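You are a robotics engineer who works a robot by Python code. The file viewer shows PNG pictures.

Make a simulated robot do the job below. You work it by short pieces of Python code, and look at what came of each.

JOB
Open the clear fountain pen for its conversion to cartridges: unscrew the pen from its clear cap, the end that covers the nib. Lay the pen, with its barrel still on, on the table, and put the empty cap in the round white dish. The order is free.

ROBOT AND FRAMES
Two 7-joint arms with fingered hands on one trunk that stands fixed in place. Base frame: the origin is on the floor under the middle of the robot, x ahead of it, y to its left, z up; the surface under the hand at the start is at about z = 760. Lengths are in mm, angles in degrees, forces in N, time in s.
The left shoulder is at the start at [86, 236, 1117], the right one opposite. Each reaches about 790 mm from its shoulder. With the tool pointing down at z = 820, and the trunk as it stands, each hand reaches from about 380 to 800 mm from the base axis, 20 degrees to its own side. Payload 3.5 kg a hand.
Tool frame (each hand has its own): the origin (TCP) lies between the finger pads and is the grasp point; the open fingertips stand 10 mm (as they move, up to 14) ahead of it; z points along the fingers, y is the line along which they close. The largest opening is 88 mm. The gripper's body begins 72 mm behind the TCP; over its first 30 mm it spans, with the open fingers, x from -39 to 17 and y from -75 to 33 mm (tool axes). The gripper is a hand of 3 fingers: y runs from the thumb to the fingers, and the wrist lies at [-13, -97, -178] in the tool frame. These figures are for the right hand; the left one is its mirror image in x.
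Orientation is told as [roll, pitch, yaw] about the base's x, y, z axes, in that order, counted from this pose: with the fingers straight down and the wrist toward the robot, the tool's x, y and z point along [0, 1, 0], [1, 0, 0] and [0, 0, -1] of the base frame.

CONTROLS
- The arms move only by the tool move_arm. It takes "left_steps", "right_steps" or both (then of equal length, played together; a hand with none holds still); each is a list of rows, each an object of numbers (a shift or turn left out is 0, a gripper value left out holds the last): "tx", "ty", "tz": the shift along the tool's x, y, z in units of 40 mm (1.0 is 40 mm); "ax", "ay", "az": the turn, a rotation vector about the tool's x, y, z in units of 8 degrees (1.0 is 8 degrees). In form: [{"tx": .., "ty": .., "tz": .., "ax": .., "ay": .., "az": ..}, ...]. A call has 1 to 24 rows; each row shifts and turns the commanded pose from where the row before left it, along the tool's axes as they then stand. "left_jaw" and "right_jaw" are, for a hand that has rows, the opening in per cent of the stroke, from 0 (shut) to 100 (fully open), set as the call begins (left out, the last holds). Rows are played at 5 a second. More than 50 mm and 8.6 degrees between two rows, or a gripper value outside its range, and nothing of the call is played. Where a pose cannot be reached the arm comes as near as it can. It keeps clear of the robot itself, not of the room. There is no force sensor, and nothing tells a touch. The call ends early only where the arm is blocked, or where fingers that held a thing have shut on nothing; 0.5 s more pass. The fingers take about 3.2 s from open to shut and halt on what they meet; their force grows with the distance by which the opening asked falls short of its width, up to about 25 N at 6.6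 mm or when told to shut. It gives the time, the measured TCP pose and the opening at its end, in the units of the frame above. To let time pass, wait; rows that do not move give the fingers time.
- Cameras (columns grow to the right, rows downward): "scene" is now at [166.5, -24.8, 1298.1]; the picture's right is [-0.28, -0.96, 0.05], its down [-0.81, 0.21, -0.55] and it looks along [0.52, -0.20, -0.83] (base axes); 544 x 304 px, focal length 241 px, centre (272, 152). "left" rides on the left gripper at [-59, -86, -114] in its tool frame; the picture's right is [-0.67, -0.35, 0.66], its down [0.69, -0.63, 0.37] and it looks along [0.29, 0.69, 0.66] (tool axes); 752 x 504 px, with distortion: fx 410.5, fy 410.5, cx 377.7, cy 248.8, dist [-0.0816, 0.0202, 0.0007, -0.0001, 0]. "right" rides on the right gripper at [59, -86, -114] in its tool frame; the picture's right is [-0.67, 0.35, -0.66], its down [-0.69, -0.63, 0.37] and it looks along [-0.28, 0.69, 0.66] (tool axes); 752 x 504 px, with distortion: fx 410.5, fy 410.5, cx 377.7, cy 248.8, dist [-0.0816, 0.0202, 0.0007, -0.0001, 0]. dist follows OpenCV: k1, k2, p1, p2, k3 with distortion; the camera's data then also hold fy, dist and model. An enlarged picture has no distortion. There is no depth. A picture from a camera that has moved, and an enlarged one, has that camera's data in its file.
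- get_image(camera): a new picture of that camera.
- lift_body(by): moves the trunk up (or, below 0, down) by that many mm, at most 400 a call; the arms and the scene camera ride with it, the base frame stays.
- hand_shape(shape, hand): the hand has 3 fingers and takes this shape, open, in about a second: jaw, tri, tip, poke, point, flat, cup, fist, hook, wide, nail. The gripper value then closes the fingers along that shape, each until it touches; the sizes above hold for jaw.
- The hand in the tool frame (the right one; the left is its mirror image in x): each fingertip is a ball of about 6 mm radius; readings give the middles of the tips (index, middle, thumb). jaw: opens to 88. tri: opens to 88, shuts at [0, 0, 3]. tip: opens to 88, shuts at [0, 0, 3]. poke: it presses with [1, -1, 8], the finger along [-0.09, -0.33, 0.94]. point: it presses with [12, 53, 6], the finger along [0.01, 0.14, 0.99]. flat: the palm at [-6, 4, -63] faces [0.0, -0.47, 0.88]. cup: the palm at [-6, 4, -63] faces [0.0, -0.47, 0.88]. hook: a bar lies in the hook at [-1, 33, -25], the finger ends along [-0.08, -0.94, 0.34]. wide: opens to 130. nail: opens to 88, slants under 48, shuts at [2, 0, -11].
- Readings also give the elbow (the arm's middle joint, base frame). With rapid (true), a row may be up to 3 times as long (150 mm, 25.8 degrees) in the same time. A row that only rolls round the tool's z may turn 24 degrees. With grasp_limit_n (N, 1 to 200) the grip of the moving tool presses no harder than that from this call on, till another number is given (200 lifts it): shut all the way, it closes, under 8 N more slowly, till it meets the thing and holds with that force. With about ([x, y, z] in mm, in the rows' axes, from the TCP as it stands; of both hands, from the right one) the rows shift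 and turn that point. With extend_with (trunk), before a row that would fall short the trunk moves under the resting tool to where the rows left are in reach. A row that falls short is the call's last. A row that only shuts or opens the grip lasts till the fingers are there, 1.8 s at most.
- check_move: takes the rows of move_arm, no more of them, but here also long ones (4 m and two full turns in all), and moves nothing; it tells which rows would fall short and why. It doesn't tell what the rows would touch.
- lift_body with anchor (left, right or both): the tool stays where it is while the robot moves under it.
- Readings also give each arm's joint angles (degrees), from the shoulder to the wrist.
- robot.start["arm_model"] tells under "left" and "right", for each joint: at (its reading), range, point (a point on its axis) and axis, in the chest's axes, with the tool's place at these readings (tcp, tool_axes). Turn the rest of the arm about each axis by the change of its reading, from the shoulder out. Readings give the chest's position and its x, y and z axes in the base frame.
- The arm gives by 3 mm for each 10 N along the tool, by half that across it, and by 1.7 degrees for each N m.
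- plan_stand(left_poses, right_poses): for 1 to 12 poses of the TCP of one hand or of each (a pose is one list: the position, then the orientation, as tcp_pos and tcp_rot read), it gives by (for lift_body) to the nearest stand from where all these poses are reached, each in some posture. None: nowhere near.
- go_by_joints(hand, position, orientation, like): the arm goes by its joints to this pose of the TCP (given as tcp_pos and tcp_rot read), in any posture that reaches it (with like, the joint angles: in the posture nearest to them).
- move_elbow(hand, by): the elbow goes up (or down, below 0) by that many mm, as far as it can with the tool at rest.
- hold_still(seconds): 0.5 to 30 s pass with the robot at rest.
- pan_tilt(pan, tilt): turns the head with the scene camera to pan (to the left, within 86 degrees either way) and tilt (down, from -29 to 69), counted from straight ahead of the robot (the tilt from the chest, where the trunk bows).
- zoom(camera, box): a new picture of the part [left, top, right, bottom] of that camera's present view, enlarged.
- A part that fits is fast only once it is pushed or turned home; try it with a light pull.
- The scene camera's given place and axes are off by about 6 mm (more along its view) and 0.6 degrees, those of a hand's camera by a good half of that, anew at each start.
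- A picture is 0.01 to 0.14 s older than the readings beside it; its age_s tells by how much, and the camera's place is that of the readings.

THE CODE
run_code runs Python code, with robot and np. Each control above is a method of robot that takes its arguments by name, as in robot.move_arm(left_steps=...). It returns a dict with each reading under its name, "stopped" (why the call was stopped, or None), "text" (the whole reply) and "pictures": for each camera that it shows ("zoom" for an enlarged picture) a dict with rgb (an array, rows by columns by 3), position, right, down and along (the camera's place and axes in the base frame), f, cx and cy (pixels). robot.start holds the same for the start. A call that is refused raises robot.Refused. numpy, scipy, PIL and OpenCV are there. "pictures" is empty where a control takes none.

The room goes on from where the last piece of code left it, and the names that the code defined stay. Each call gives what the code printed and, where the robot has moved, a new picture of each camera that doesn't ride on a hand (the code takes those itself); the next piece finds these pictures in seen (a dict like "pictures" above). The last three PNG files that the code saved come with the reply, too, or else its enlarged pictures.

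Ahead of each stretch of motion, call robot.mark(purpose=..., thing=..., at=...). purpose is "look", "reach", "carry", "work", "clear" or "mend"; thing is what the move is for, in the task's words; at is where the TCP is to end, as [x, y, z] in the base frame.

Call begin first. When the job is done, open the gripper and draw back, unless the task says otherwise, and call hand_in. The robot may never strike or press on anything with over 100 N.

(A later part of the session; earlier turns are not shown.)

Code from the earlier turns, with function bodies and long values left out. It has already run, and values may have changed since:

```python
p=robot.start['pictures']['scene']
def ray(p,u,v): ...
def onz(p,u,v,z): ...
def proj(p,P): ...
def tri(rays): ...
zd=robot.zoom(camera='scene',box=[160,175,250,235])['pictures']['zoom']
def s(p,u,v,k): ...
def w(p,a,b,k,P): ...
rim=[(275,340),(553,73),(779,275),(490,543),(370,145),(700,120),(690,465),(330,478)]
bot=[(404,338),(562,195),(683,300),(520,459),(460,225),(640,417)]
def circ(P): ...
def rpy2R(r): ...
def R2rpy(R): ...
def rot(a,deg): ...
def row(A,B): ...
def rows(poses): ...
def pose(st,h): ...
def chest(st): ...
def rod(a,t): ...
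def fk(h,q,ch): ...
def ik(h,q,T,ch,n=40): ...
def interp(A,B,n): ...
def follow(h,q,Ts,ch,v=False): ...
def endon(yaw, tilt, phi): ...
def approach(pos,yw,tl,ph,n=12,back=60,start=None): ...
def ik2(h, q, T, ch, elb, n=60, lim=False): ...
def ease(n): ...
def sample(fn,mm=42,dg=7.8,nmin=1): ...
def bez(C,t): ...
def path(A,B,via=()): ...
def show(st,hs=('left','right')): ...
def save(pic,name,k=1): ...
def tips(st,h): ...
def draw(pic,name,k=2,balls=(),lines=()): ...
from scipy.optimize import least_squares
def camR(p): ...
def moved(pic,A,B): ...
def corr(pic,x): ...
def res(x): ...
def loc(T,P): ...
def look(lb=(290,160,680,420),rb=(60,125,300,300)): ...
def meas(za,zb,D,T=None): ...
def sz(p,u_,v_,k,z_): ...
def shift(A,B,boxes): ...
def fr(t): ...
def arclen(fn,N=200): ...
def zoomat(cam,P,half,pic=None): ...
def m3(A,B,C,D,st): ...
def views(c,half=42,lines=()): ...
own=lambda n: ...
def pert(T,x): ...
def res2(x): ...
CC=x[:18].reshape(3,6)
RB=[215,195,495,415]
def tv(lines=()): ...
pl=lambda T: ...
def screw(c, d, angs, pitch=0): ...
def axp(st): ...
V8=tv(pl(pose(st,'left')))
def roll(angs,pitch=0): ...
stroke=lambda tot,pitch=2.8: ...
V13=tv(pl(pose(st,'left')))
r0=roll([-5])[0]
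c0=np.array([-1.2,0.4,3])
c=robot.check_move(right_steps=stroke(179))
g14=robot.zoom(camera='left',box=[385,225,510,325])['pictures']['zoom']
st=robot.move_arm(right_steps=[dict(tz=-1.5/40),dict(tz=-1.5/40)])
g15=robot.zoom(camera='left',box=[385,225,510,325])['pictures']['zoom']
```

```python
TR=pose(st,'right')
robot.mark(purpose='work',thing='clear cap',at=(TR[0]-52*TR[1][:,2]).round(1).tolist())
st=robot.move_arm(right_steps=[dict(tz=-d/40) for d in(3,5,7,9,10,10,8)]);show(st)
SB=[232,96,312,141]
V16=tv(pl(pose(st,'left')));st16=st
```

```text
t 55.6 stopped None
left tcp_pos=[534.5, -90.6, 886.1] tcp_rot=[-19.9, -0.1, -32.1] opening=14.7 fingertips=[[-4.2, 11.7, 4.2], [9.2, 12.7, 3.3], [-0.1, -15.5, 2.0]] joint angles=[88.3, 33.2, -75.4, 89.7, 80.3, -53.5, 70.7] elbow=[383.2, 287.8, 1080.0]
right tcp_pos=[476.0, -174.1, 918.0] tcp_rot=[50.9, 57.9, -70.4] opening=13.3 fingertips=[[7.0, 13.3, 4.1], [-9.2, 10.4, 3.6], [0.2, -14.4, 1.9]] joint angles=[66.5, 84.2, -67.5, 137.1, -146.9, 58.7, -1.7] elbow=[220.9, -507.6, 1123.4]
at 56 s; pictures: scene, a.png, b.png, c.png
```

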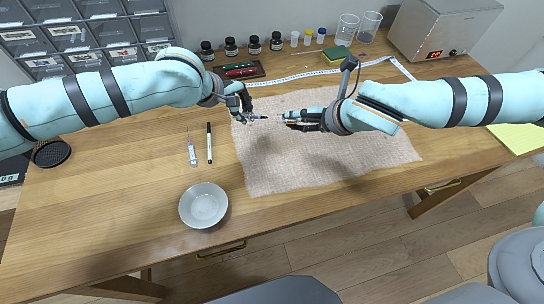

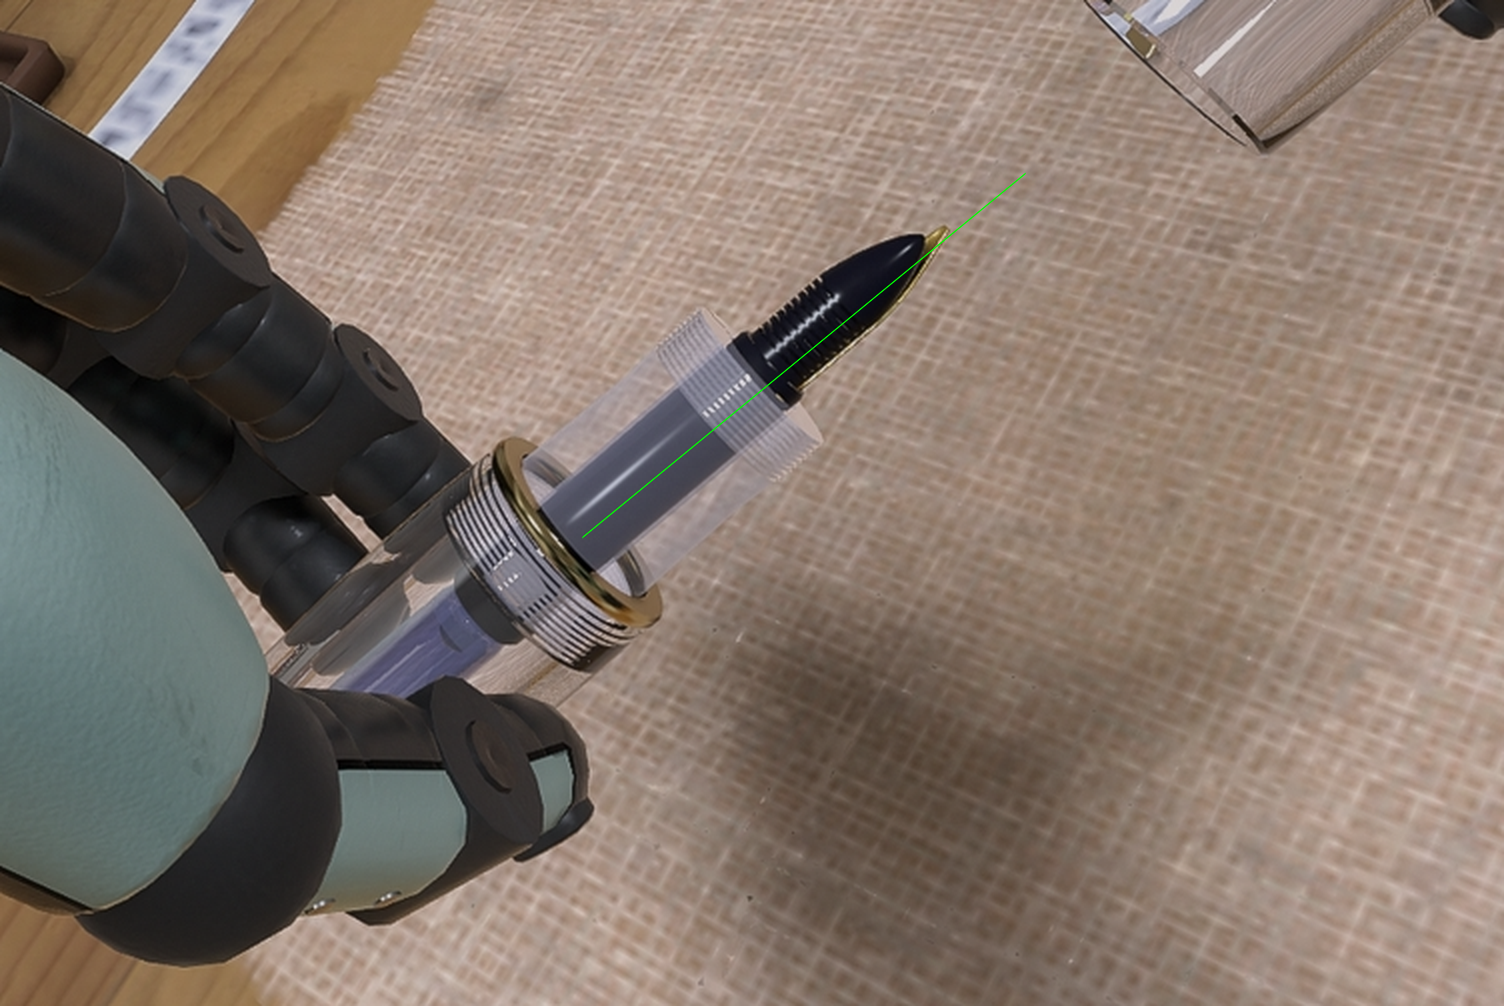

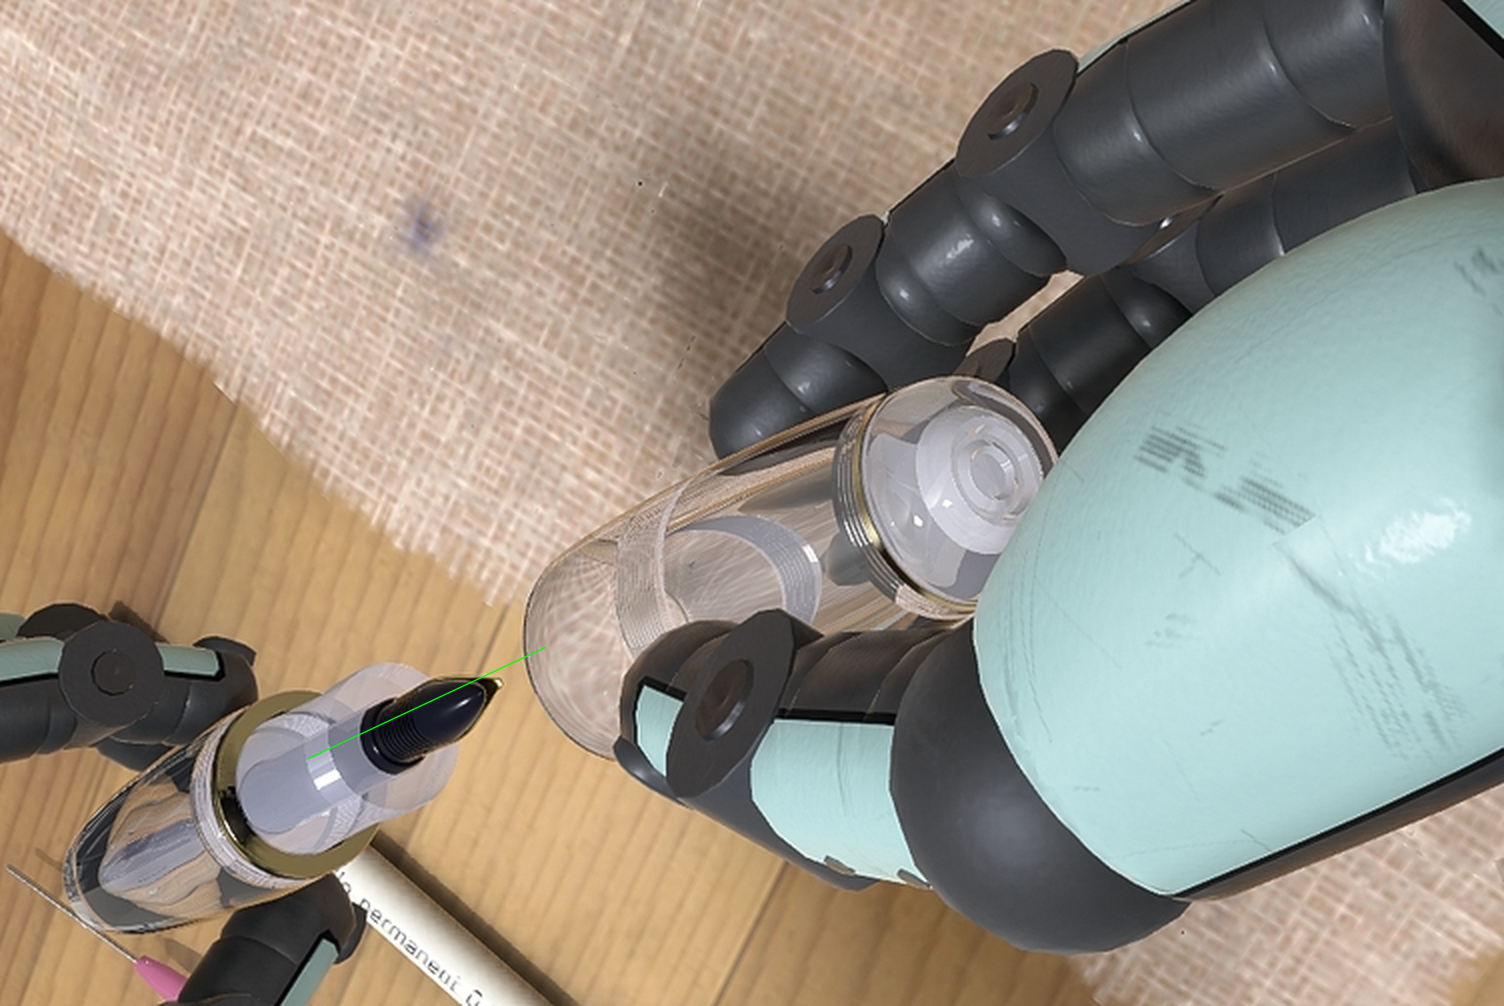

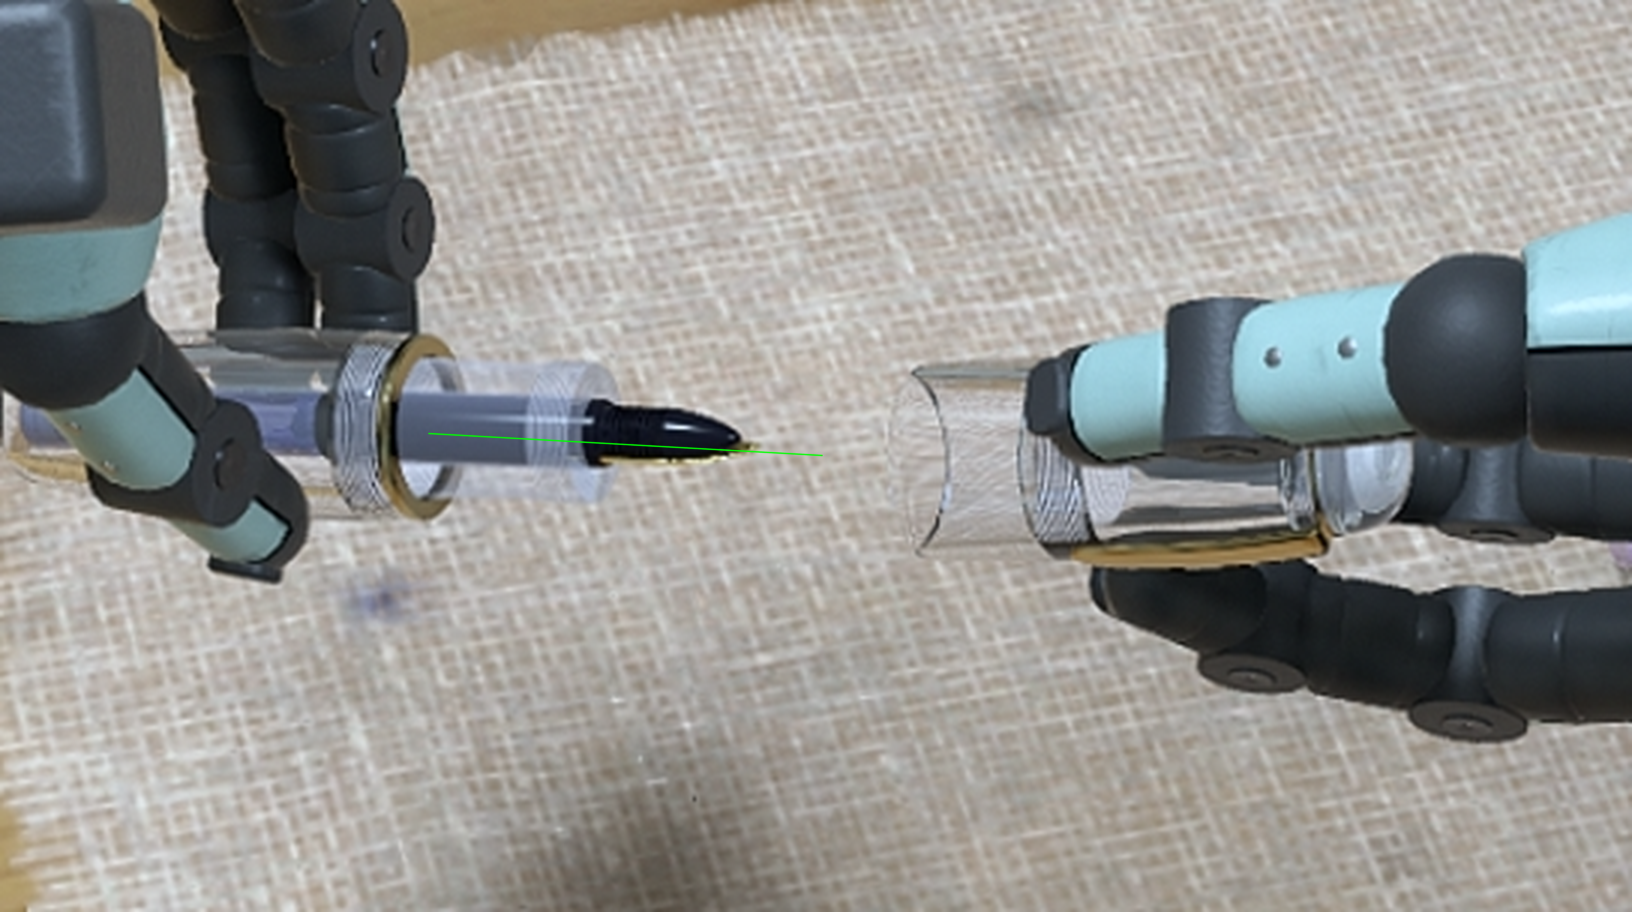

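```python
Q=m3(*V16,dict(ring=((585,531),(297,785),(424,427)),nib=((948,228),(501,681),(762,447)),mouth=(None,(605,650),(920,460)),ctop=(None,(938,500),(1340,455))),st)
zdc=corr(zd,CC[0])
for zz in (760,762,765,778,782,786,790):
    print(zz,circ([sz(zdc,u_,v_,2,zz) for u_,v_ in rim]),circ([sz(zdc,u_,v_,2,zz) for u_,v_ in bot]))
# rim points seen by the right camera earlier
for zz in (778,782,786,790):
    c_,r_=circ([sz(zdc,u_,v_,2,zz) for u_,v_ in rim])
    print(zz,[round(np.linalg.norm(sz(corr(V8[1],CC[2]),u_,v_,2,zz)[:2]-c_)-r_,1) for u_,v_ in[(820,255),(860,180),(920,112),(1000,50),(1090,3)]])
pc=corr(p,CC[0])
for n,uv in dict(cup=(60,155),syr=(194,164),mk=(210,162),scale=(20,180)).items():print(n,onz(pc,*uv,760))
save(robot.get_image(camera='right')['pictures']['right'],'a.png',2)
```

```text
ring [ 521.77 -104.75  891.46] [0.1 0.2 0.1] L [-19.45  -3.26   1.34] R [-1.94 -4.07 87.11]
nib [ 501.19 -137.44  901.65] [0.5 0.3 0.4] L [-59.25  -3.3    4.9 ] R [-1.17 -0.02 47.38]
mouth [ 489.55 -151.57  909.12] [0.5 0.5] L [-78.87  -5.64   4.06] R [-1.81 -1.34 27.65]
ctop [ 465.2  -188.29  926.75] [0.6 0.6] L [-126.28   -6.72    2.47] R [  0.6   -2.23 -19.73]
760 (array([400.27,  46.01]), np.float64(56.80336811771772)) (array([392.8 ,  43.67]), np.float64(31.97216849639692))
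762 (array([399.4 ,  45.76]), np.float64(56.59547078543897)) (array([391.95,  43.43]), np.float64(31.855152045475457))
765 (array([398.09,  45.4 ]), np.float64(56.283624787025616)) (array([390.68,  43.08]), np.float64(31.679627369094682))
778 (array([392.4,  43.8]), np.float64(54.9322921272298)) (array([385.18,  41.54]), np.float64(30.919020438108326))
782 (array([390.66,  43.31]), np.float64(54.516497462676284)) (array([383.48,  41.06]), np.float64(30.684987536264288))
786 (array([388.91,  42.82]), np.float64(54.10070279812334)) (array([381.79,  40.59]), np.float64(30.45095463442637))
790 (array([387.16,  42.33]), np.float64(53.684908133569664)) (array([380.1 ,  40.12]), np.float64(30.21692173258126))
778 [np.float64(-10.7), np.float64(-14.1), np.float64(-14.2), np.float64(-12.4), np.float64(-8.1)]
782 [np.float64(-5.7), np.float64(-6.7), np.float64(-6.3), np.float64(-5.4), np.float64(-3.6)]
786 [np.float64(0.0), np.float64(0.9), np.float64(1.7), np.float64(1.8), np.float64(1.7)]
790 [np.float64(6.4), np.float64(8.5), np.float64(9.6), np.float64(9.2), np.float64(7.7)]
cup [627.85 377.37 760.  ]
syr [515.28  54.7  760.  ]
mk [510.92  14.38 760.  ]
scale [574.56 453.53 760.  ]
at 56 s; pictures: a.png
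```

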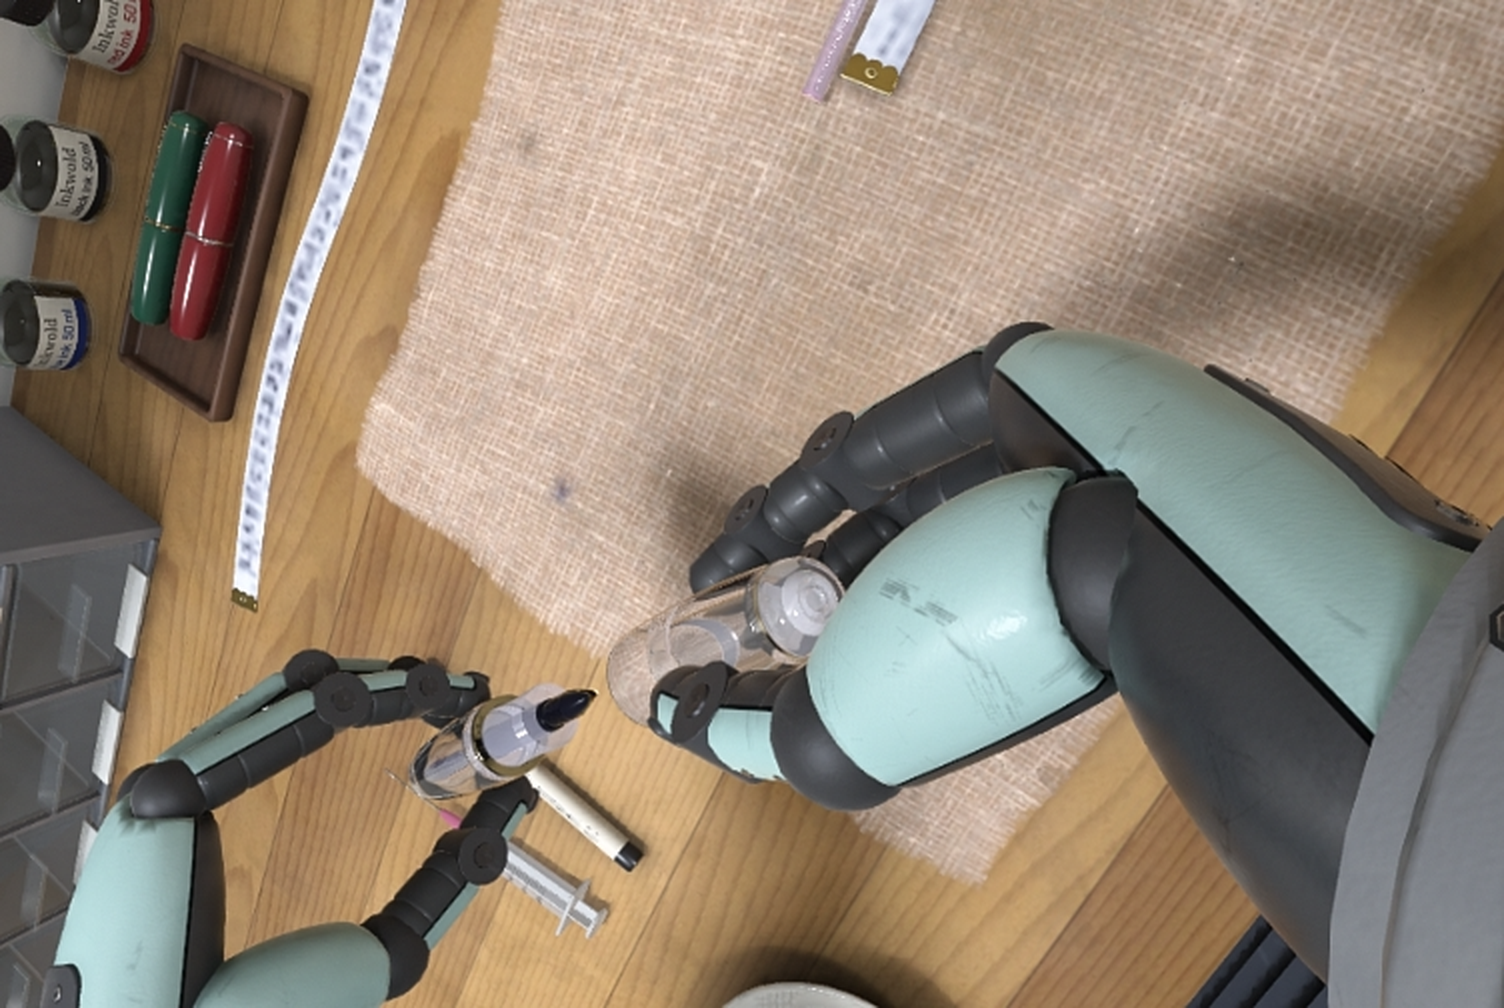

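```python
DC=np.array([390.5,43.]);ZB=763.5
def chain(P):
    P=np.array(P,float);return np.vstack([a+(b-a)*t for a,b in zip(P[:-1],P[1:]) for t in np.linspace(0,1,6)])
def handS(o):
    return np.vstack([chain([(6,13+o,3,6.5),(6,23+.8*o,-8,7.5),(7,29+.5*o,-28,8.5),(11,25,-63,9)]),chain([(-9,11+o,3,6.5),(-9,22+.8*o,-8,7.5),(-9,28+.5*o,-28,8.5),(-9,25,-63,9)]),
      chain([(0,-14-o,2,7.5),(-2,-23-.8*o,-15,8.5),(-4,-32-.5*o,-38,10),(0,-28,-55,18)]),chain([(10,25,-70,10),(8,-30,-80,10)]),[(63,-96,-124,22)],[(-13,-50,-115,42)],[(-13,-97,-178,50)]])
prof=np.vstack([np.c_[np.linspace(0,31.7,30),np.full(30,ZB)],np.c_[np.linspace(31.7,53,30),np.linspace(ZB,784,30)],[[54.5,784]],np.c_[np.linspace(55,300,200),np.full(200,762)]])
def clr(T,S):
    W=T[0]+S[:,:3]@T[1].T;rz=np.c_[np.linalg.norm(W[:,:2]-DC,axis=1),W[:,2]]
    d=np.linalg.norm(rz[:,None]-prof[None],axis=2).min(1)-S[:,3];return d[:-3].min().round(1),d[-3:].round()
MO=np.array([-1.8,-.5,28.])
def dishpose(yw,t,ph,ahead=24,gap=0):
    E=endon(yw,t,ph);h=endon(yw,0,0)[:,2]
    low=np.r_[DC,ZB+gap]+ahead*h;m=low+10.0*endon(yw,t,0)[:,0]
    return (m-E@MO,E)
for t in (22,26,30,35):
    for ph in (160,170,180):
        T=dishpose(-15,t,ph);print(t,ph,T[0],clr(T,handS(0)),clr(T,handS(7))[0])
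ch=chest(st)
for yw in (0,-15,-30):
    T=dishpose(yw,28,168);q,e,P=ik2('right',[58,50,-50,90,-60,67,-8],T,ch,[230,-470,1010]);print(yw,q.round(),round(e,4),P[3].round(),P[5].round())
```

```text
22 160 [390.92  44.01 781.53] (np.float64(-8.5), array([20., 42., 78.])) -8.2
22 170 [390.61  44.1  781.54] (np.float64(-5.8), array([ 2., 39., 64.])) -6.9
22 180 [390.3   44.2  781.59] (np.float64(-2.4), array([-14.,  33.,  48.])) -2.9
26 160 [391.26  45.28 783.09] (np.float64(-4.3), array([30., 45., 90.])) -5.6
26 170 [390.95  45.37 783.09] (np.float64(-1.5), array([13., 42., 76.])) -2.5
26 180 [390.65  45.48 783.14] (np.float64(2.3), array([-3., 39., 61.])) 1.8
30 160 [391.63  46.65 784.55] (np.float64(0.0), array([ 40.,  49., 101.])) -1.3
30 170 [391.32  46.74 784.55] (np.float64(3.1), array([23., 46., 87.])) 2.2
30 180 [391.01  46.85 784.6 ] (np.float64(7.0), array([ 8., 42., 73.])) 6.0
35 160 [392.12  48.5  786.23] (np.float64(5.8), array([ 52.,  55., 114.])) 3.8
35 170 [391.81  48.58 786.23] (np.float64(7.8), array([ 36.,  51., 101.])) 6.7
35 180 [391.51  48.7  786.28] (np.float64(9.6), array([22., 47., 87.])) 9.6
0 [ 63.  33. -69.  84. -78.  80. -14.] 0.0 [ 330. -329.  965.] [482. -96. 896.]
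-15 [ 60.  39. -70.  95. -75.  58.   4.] 0.0 [ 315. -362.  964.] [ 443. -115.  896.]
-30 [ 57.  43. -72. 105. -82.  37.  29.] 0.0 [ 301. -384.  963.] [ 401. -123.  896.]
at 56 s; pictures: none, as the robot has not moved
```

```python
TD=dishpose(-10,32,174,23);print(TD[0],clr(TD,handS(0)),clr(TD,handS(7)))
TDu=(TD[0]+[0,0,22],TD[1])
TP=(np.array([520,205,773.5]),rpy2R([-2,0,-22]));TPu=(TP[0]+[0,0,14],TP[1])
fR=path(pose(st,'right'),TDu,via=[[425,-130,920],TDu[0]+[0,-25,75]])
fL=path(pose(st,'left'),TPu,via=[[540,60,890],[522,205,870],TPu[0]+[0,0,35]])
PR=sample(fR,mm=30,dg=7.5);PL=sample(fL,mm=45,nmin=len(PR)-1);print(len(PR),len(PL))
c=robot.check_move(left_steps=rows(PL),right_steps=rows(PR));print(c['text']);assert 'every row' in c['text']
robot.mark(purpose='carry',thing='pen with its barrel',at=TP[0].tolist())
st=robot.move_arm(left_steps=rows(PL),right_steps=rows(PR));show(st);print(TDu[0],TPu[0]);st17=st
def circle(c,r,z_):return [np.array([c[0]+r*np.cos(a),c[1]+r*np.sin(a),z_]) for a in np.linspace(0,2*np.pi,60)]
DL=[circle(DC,54.3,784),circle(DC,31.7,ZB)]
A17=robot.zoom(camera='left',box=[290,190,650,450])['pictures']['zoom'];save(A17,'a.png',2)
B17=robot.get_image(camera='right')['pictures']['right'];draw(corr(B17,CC[2]),'b.png',2,(),DL)
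C17=robot.zoom(camera='scene',box=[110,150,260,235])['pictures']['zoom'];draw(corr(C17,CC[0]),'c.png',3,(),DL)
```

```text
[390.82  46.58 785.26] (np.float64(6.6), array([22., 46., 87.])) (np.float64(5.1), array([22., 46., 87.]))
17 17
every row is in reach
left fingertips at the last pose, as now bent (base frame): [[529.0, 196.0, 784.0], [535.0, 208.0, 784.0], [505.0, 211.0, 785.0]]
right fingertips at the last pose, as now bent (base frame): [[378.0, 47.0, 796.0], [380.0, 55.0, 811.0], [404.0, 45.0, 805.0]]
t 59.8 stopped None
left tcp_pos=[519.5, 205.8, 788.4] tcp_rot=[-2.0, -0.2, -22.4] opening=14.7 fingertips=[[-4.2, 11.7, 4.2], [9.2, 12.7, 3.3], [-0.1, -15.5, 2.0]] joint angles=[65.4, 69.5, -75.4, 111.3, 57.5, -49.0, 67.1] elbow=[268.4, 471.3, 1069.1]
right tcp_pos=[389.5, 47.5, 805.7] tcp_rot=[-57.7, 5.1, 173.5] opening=12.3 fingertips=[[5.7, 12.2, 2.6], [-8.6, 10.7, 3.9], [0.0, -14.6, 3.7]] joint angles=[57.4, 36.2, -60.8, 94.7, -84.0, 72.7, 9.6] elbow=[310.5, -351.1, 952.1]
[390.82  46.58 807.26] [520.  205.  787.5]
at 60 s; pictures: scene, a.png, b.png, c.png
```

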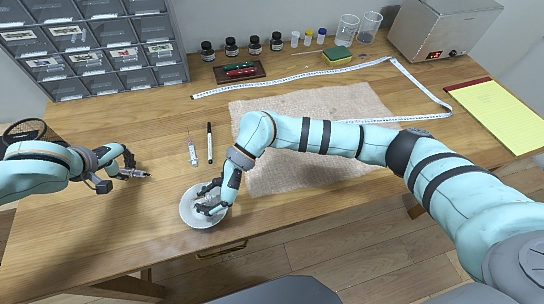

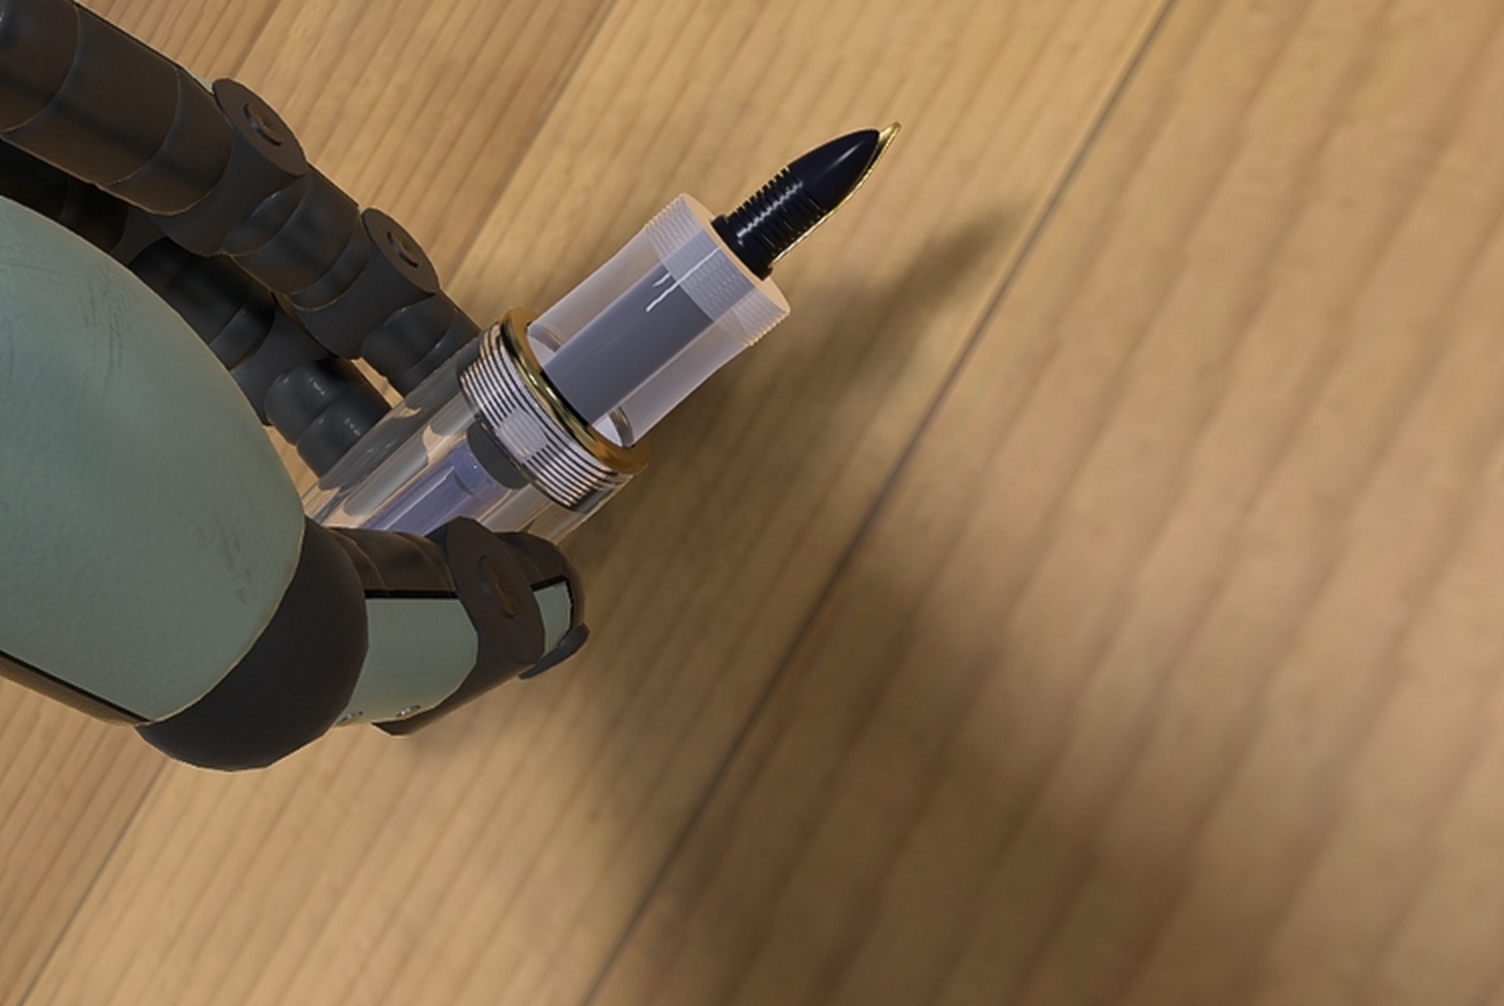

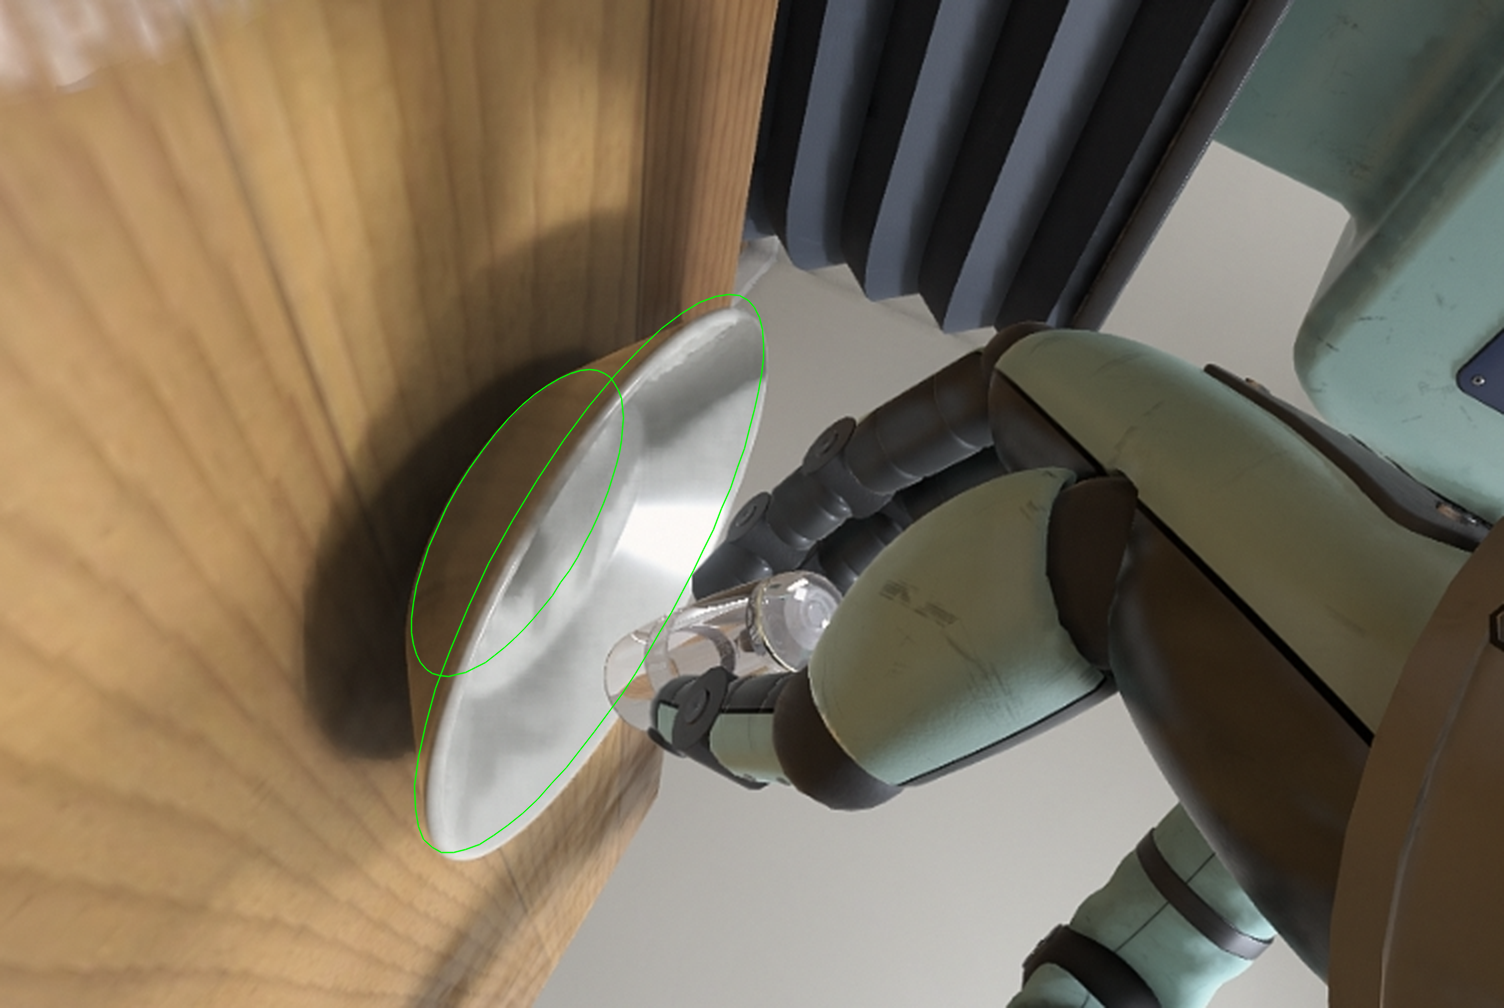

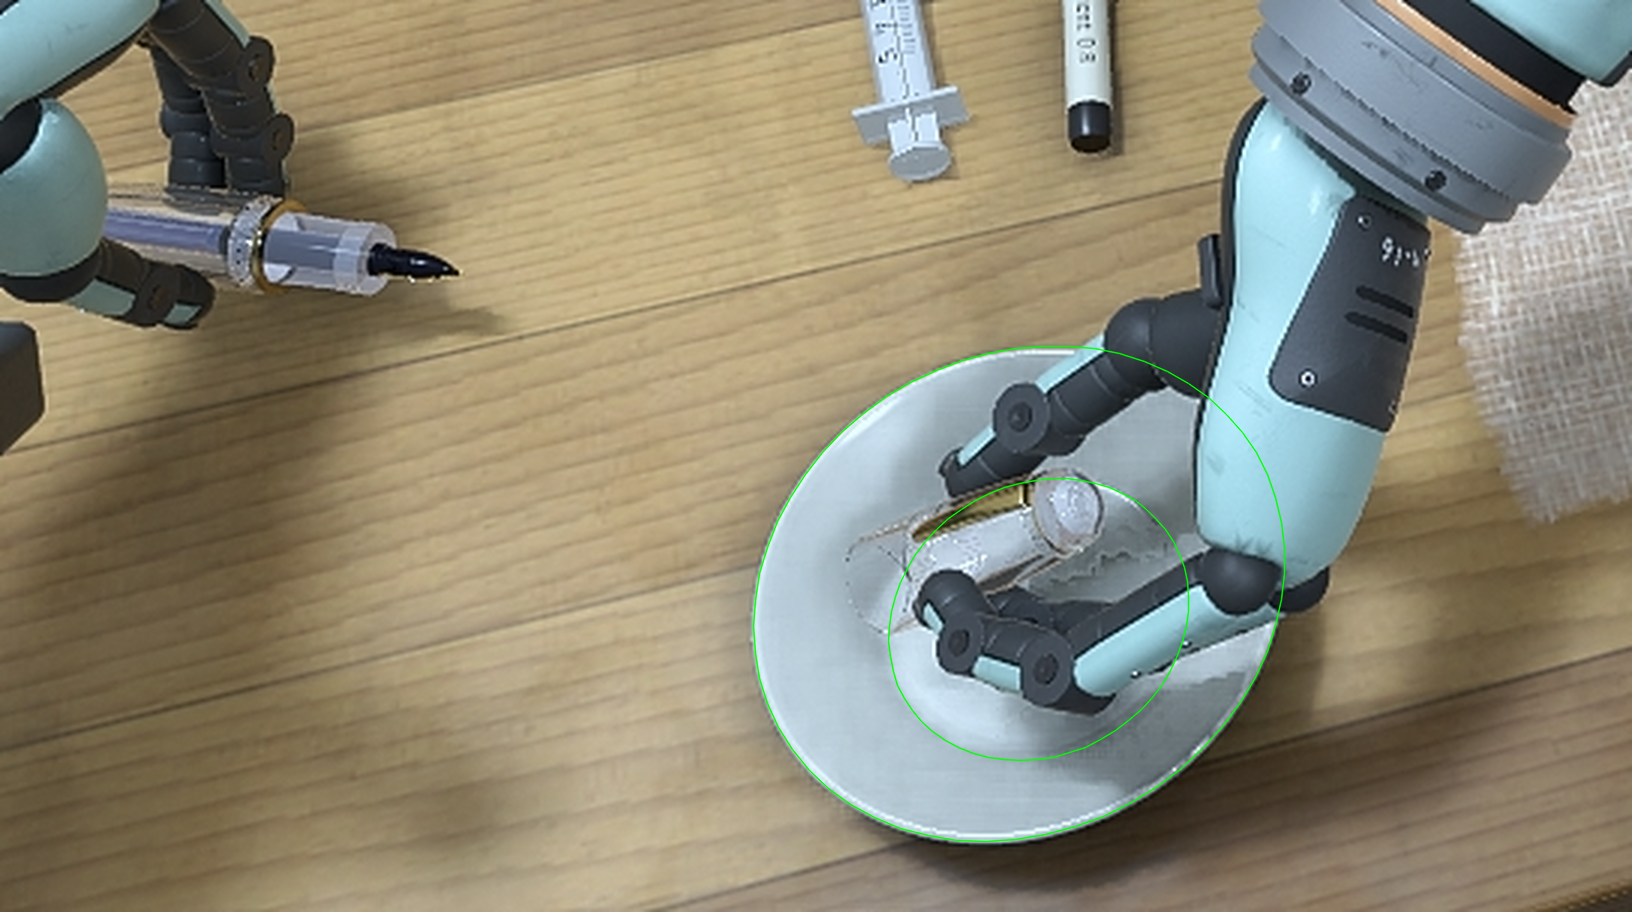

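```python
Bc=corr(B17,CC[2]);Cc=corr(C17,CC[0]);Ac=corr(A17,CC[1])
def fitc(pb_,ps_,x0):
    f=lambda x:[np.linalg.norm(sz(Bc,*uv,2,x[3])[:2]-x[:2])-x[2] for uv in pb_]+[2*(np.linalg.norm(sz(zdc,*uv,2,x[3])[:2]-x[:2])-x[2]) for uv in ps_]
    o=least_squares(f,x0);return o.x,o.fun
print(fitc([(740,308),(766,360),(465,860),(427,810),(478,625),(600,398),(600,752)],rim,[390,43,54,784]))
print(fitc([(638,440),(615,545),(560,635),(480,692)],bot,[390,43,32,764]))
B18=robot.zoom(camera='right',box=RB)['pictures']['zoom'];save(B18,'a.png',2)
C18=robot.zoom(camera='scene',box=[165,185,235,225])['pictures']['zoom'];save(C18,'b.png',3)
for n,a_,c_ in(('nib',(899,123),(462,274)),('shadow',(1025,208),(500,325)),('ring',(578,390),(279,247))):
    P_,e=tri([s(Ac,*a_,2),s(Cc,*c_,3)]);print(n,P_,np.round(e,1),loc(pose(st,'left'),P_))
for n,b_,c_ in(('mouth',(637,680),(877,585)),('fin',(817,610),(1075,508))):
    P_,e=tri([s(Bc,*b_,2),s(Cc,*c_,3)]);print(n,P_,np.round(e,1),loc(pose(st,'right'),P_))
```

```text
(array([389.37,  43.03,  54.3 , 786.6 ]), array([-1.97, -4.54,  0.97,  1.61,  1.7 ,  4.46,  6.19, -1.28, -1.53,
        0.68,  0.63, -1.86, -1.63,  1.05, -0.28]))
(array([389.05,  42.87,  31.38, 769.87]), array([-5.27,  0.49,  3.07,  1.64, -1.98, -1.49, -0.19,  0.06,  0.86,
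        2.77]))
nib [494.88 151.44 784.72] [1.2 1.2] [-59.47  -2.06   5.75]
shadow [491.02 149.85 765.02] [0.5 0.5] [-61.73  -5.09  25.53]
ring [509.54 188.4  787.8 ] [0.9 0.9] [-19.85  -2.58   1.28]
mouth [394.71  71.02 790.79] [0.6 0.6] [-0.06 -1.18 28.31]
fin [387.75  26.97 818.8 ] [0.3 0.3] [  0.02  -1.75 -24.36]
at 60 s; pictures: a.png, b.png
```

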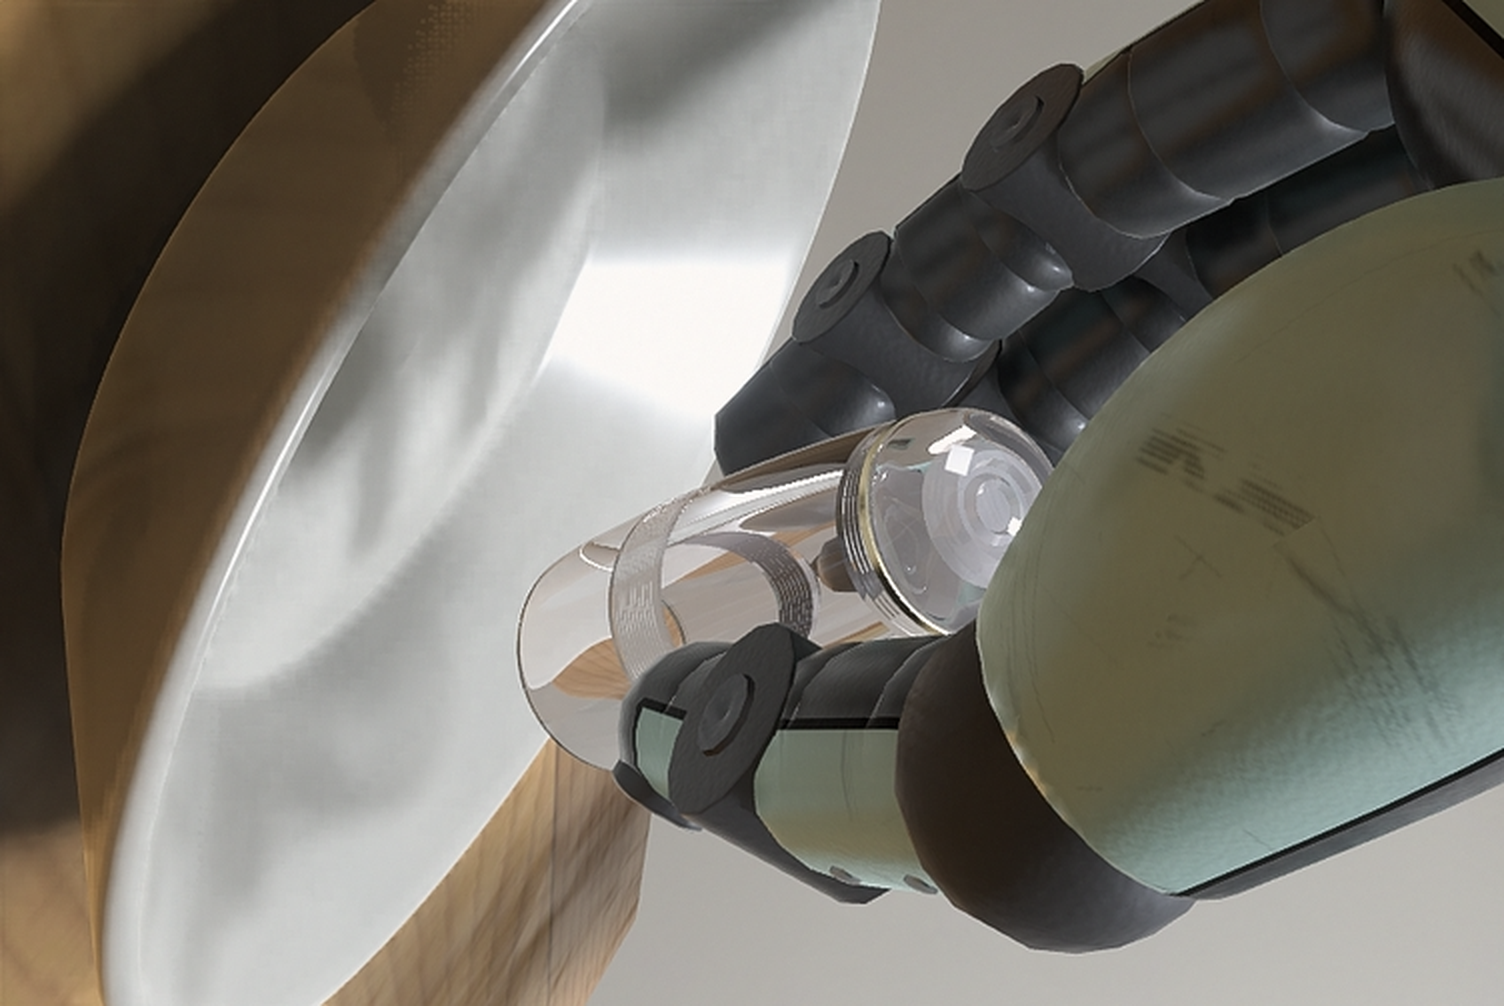

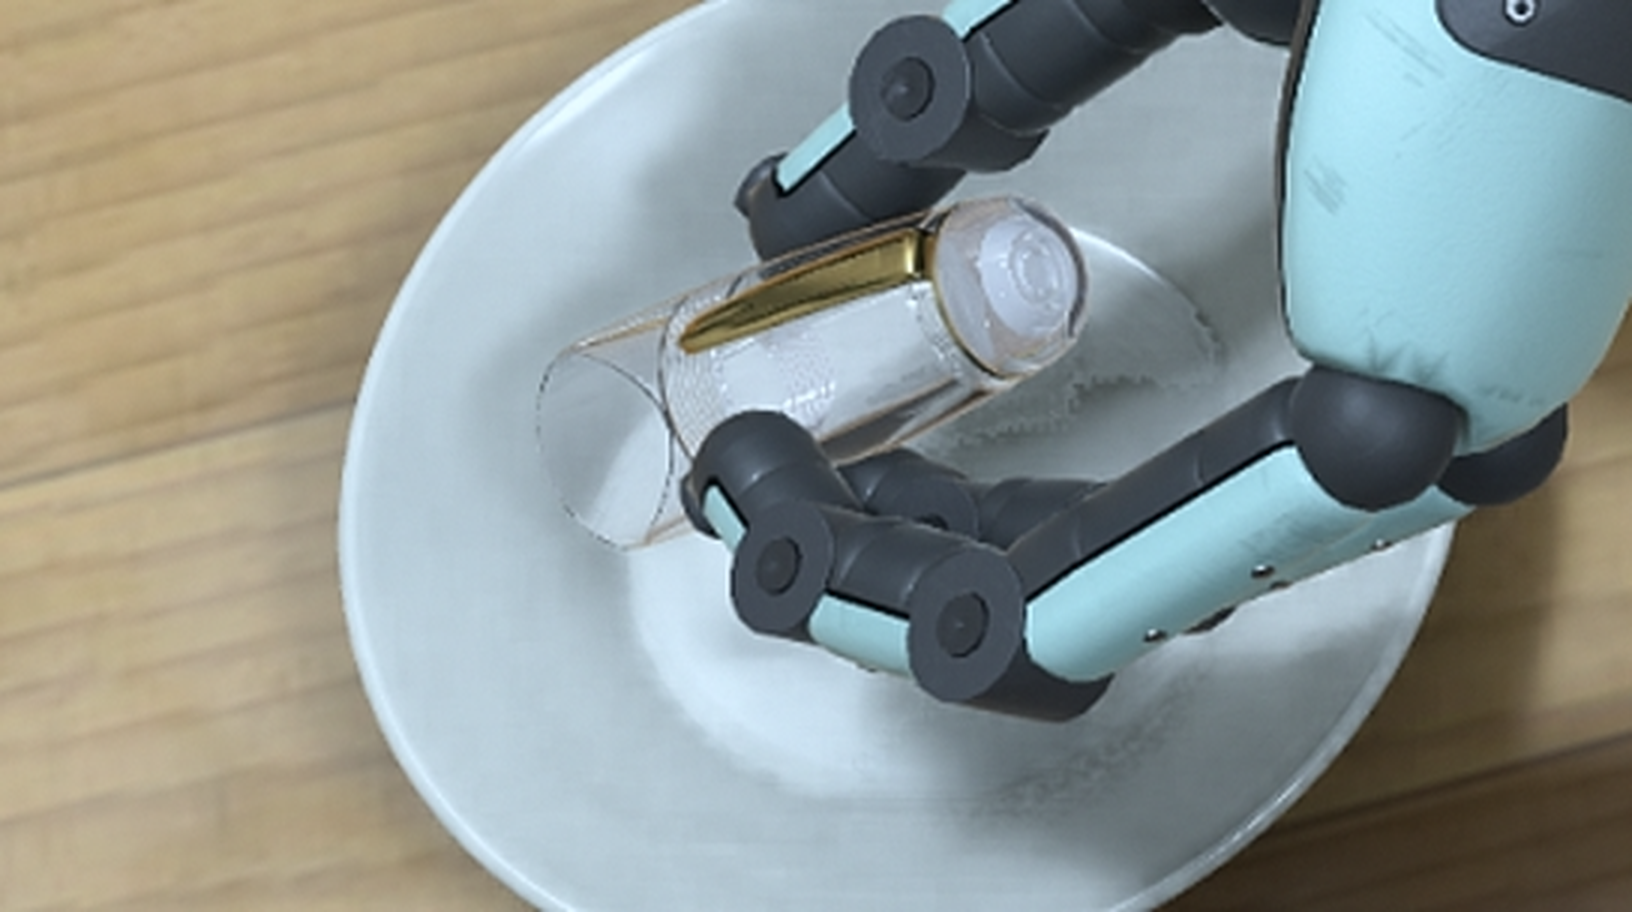

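```python
def down(st,h,v,fr_=(.35,.35,.2,.1)):
    T=pose(st,h);t=T[1].T@np.array(v,float)/40
    return [dict(tx=float(t[0]*f),ty=float(t[1]*f),tz=float(t[2]*f)) for f in fr_]
robot.mark(purpose='carry',thing='empty cap',at=[389.5,46.5,793])
st=robot.move_arm(left_steps=down(st,'left',[0,0,-11.5]),right_steps=down(st,'right',[0,-1,-12.5]));show(st);st19=st
A19=robot.zoom(camera='left',box=[290,190,650,450])['pictures']['zoom'];save(A19,'a.png',2)
B19=robot.zoom(camera='right',box=[200,140,530,440])['pictures']['zoom'];save(B19,'b.png',2)
C19=robot.zoom(camera='scene',box=[110,150,260,235])['pictures']['zoom'];draw(corr(C19,CC[0]),'c.png',3,(),DL[:1])
```

```text
t 61.7 stopped None
left tcp_pos=[520.0, 205.0, 775.5] tcp_rot=[-2.0, -0.2, -22.4] opening=14.4 fingertips=[[-6.3, 11.9, 4.5], [10.3, 12.7, 3.6], [1.0, -15.5, 1.6]] joint angles=[64.0, 68.4, -75.4, 110.0, 55.7, -48.1, 67.1] elbow=[268.6, 470.3, 1061.0]
right tcp_pos=[391.2, 43.2, 793.1] tcp_rot=[-57.7, 5.1, 173.5] opening=12.4 fingertips=[[5.7, 12.2, 2.6], [-8.6, 10.7, 3.9], [1.9, -14.9, 3.1]] joint angles=[56.5, 35.9, -61.4, 93.2, -84.0, 72.7, 7.5] elbow=[309.3, -352.7, 946.7]
at 62 s; pictures: scene, a.png, b.png, c.png
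```

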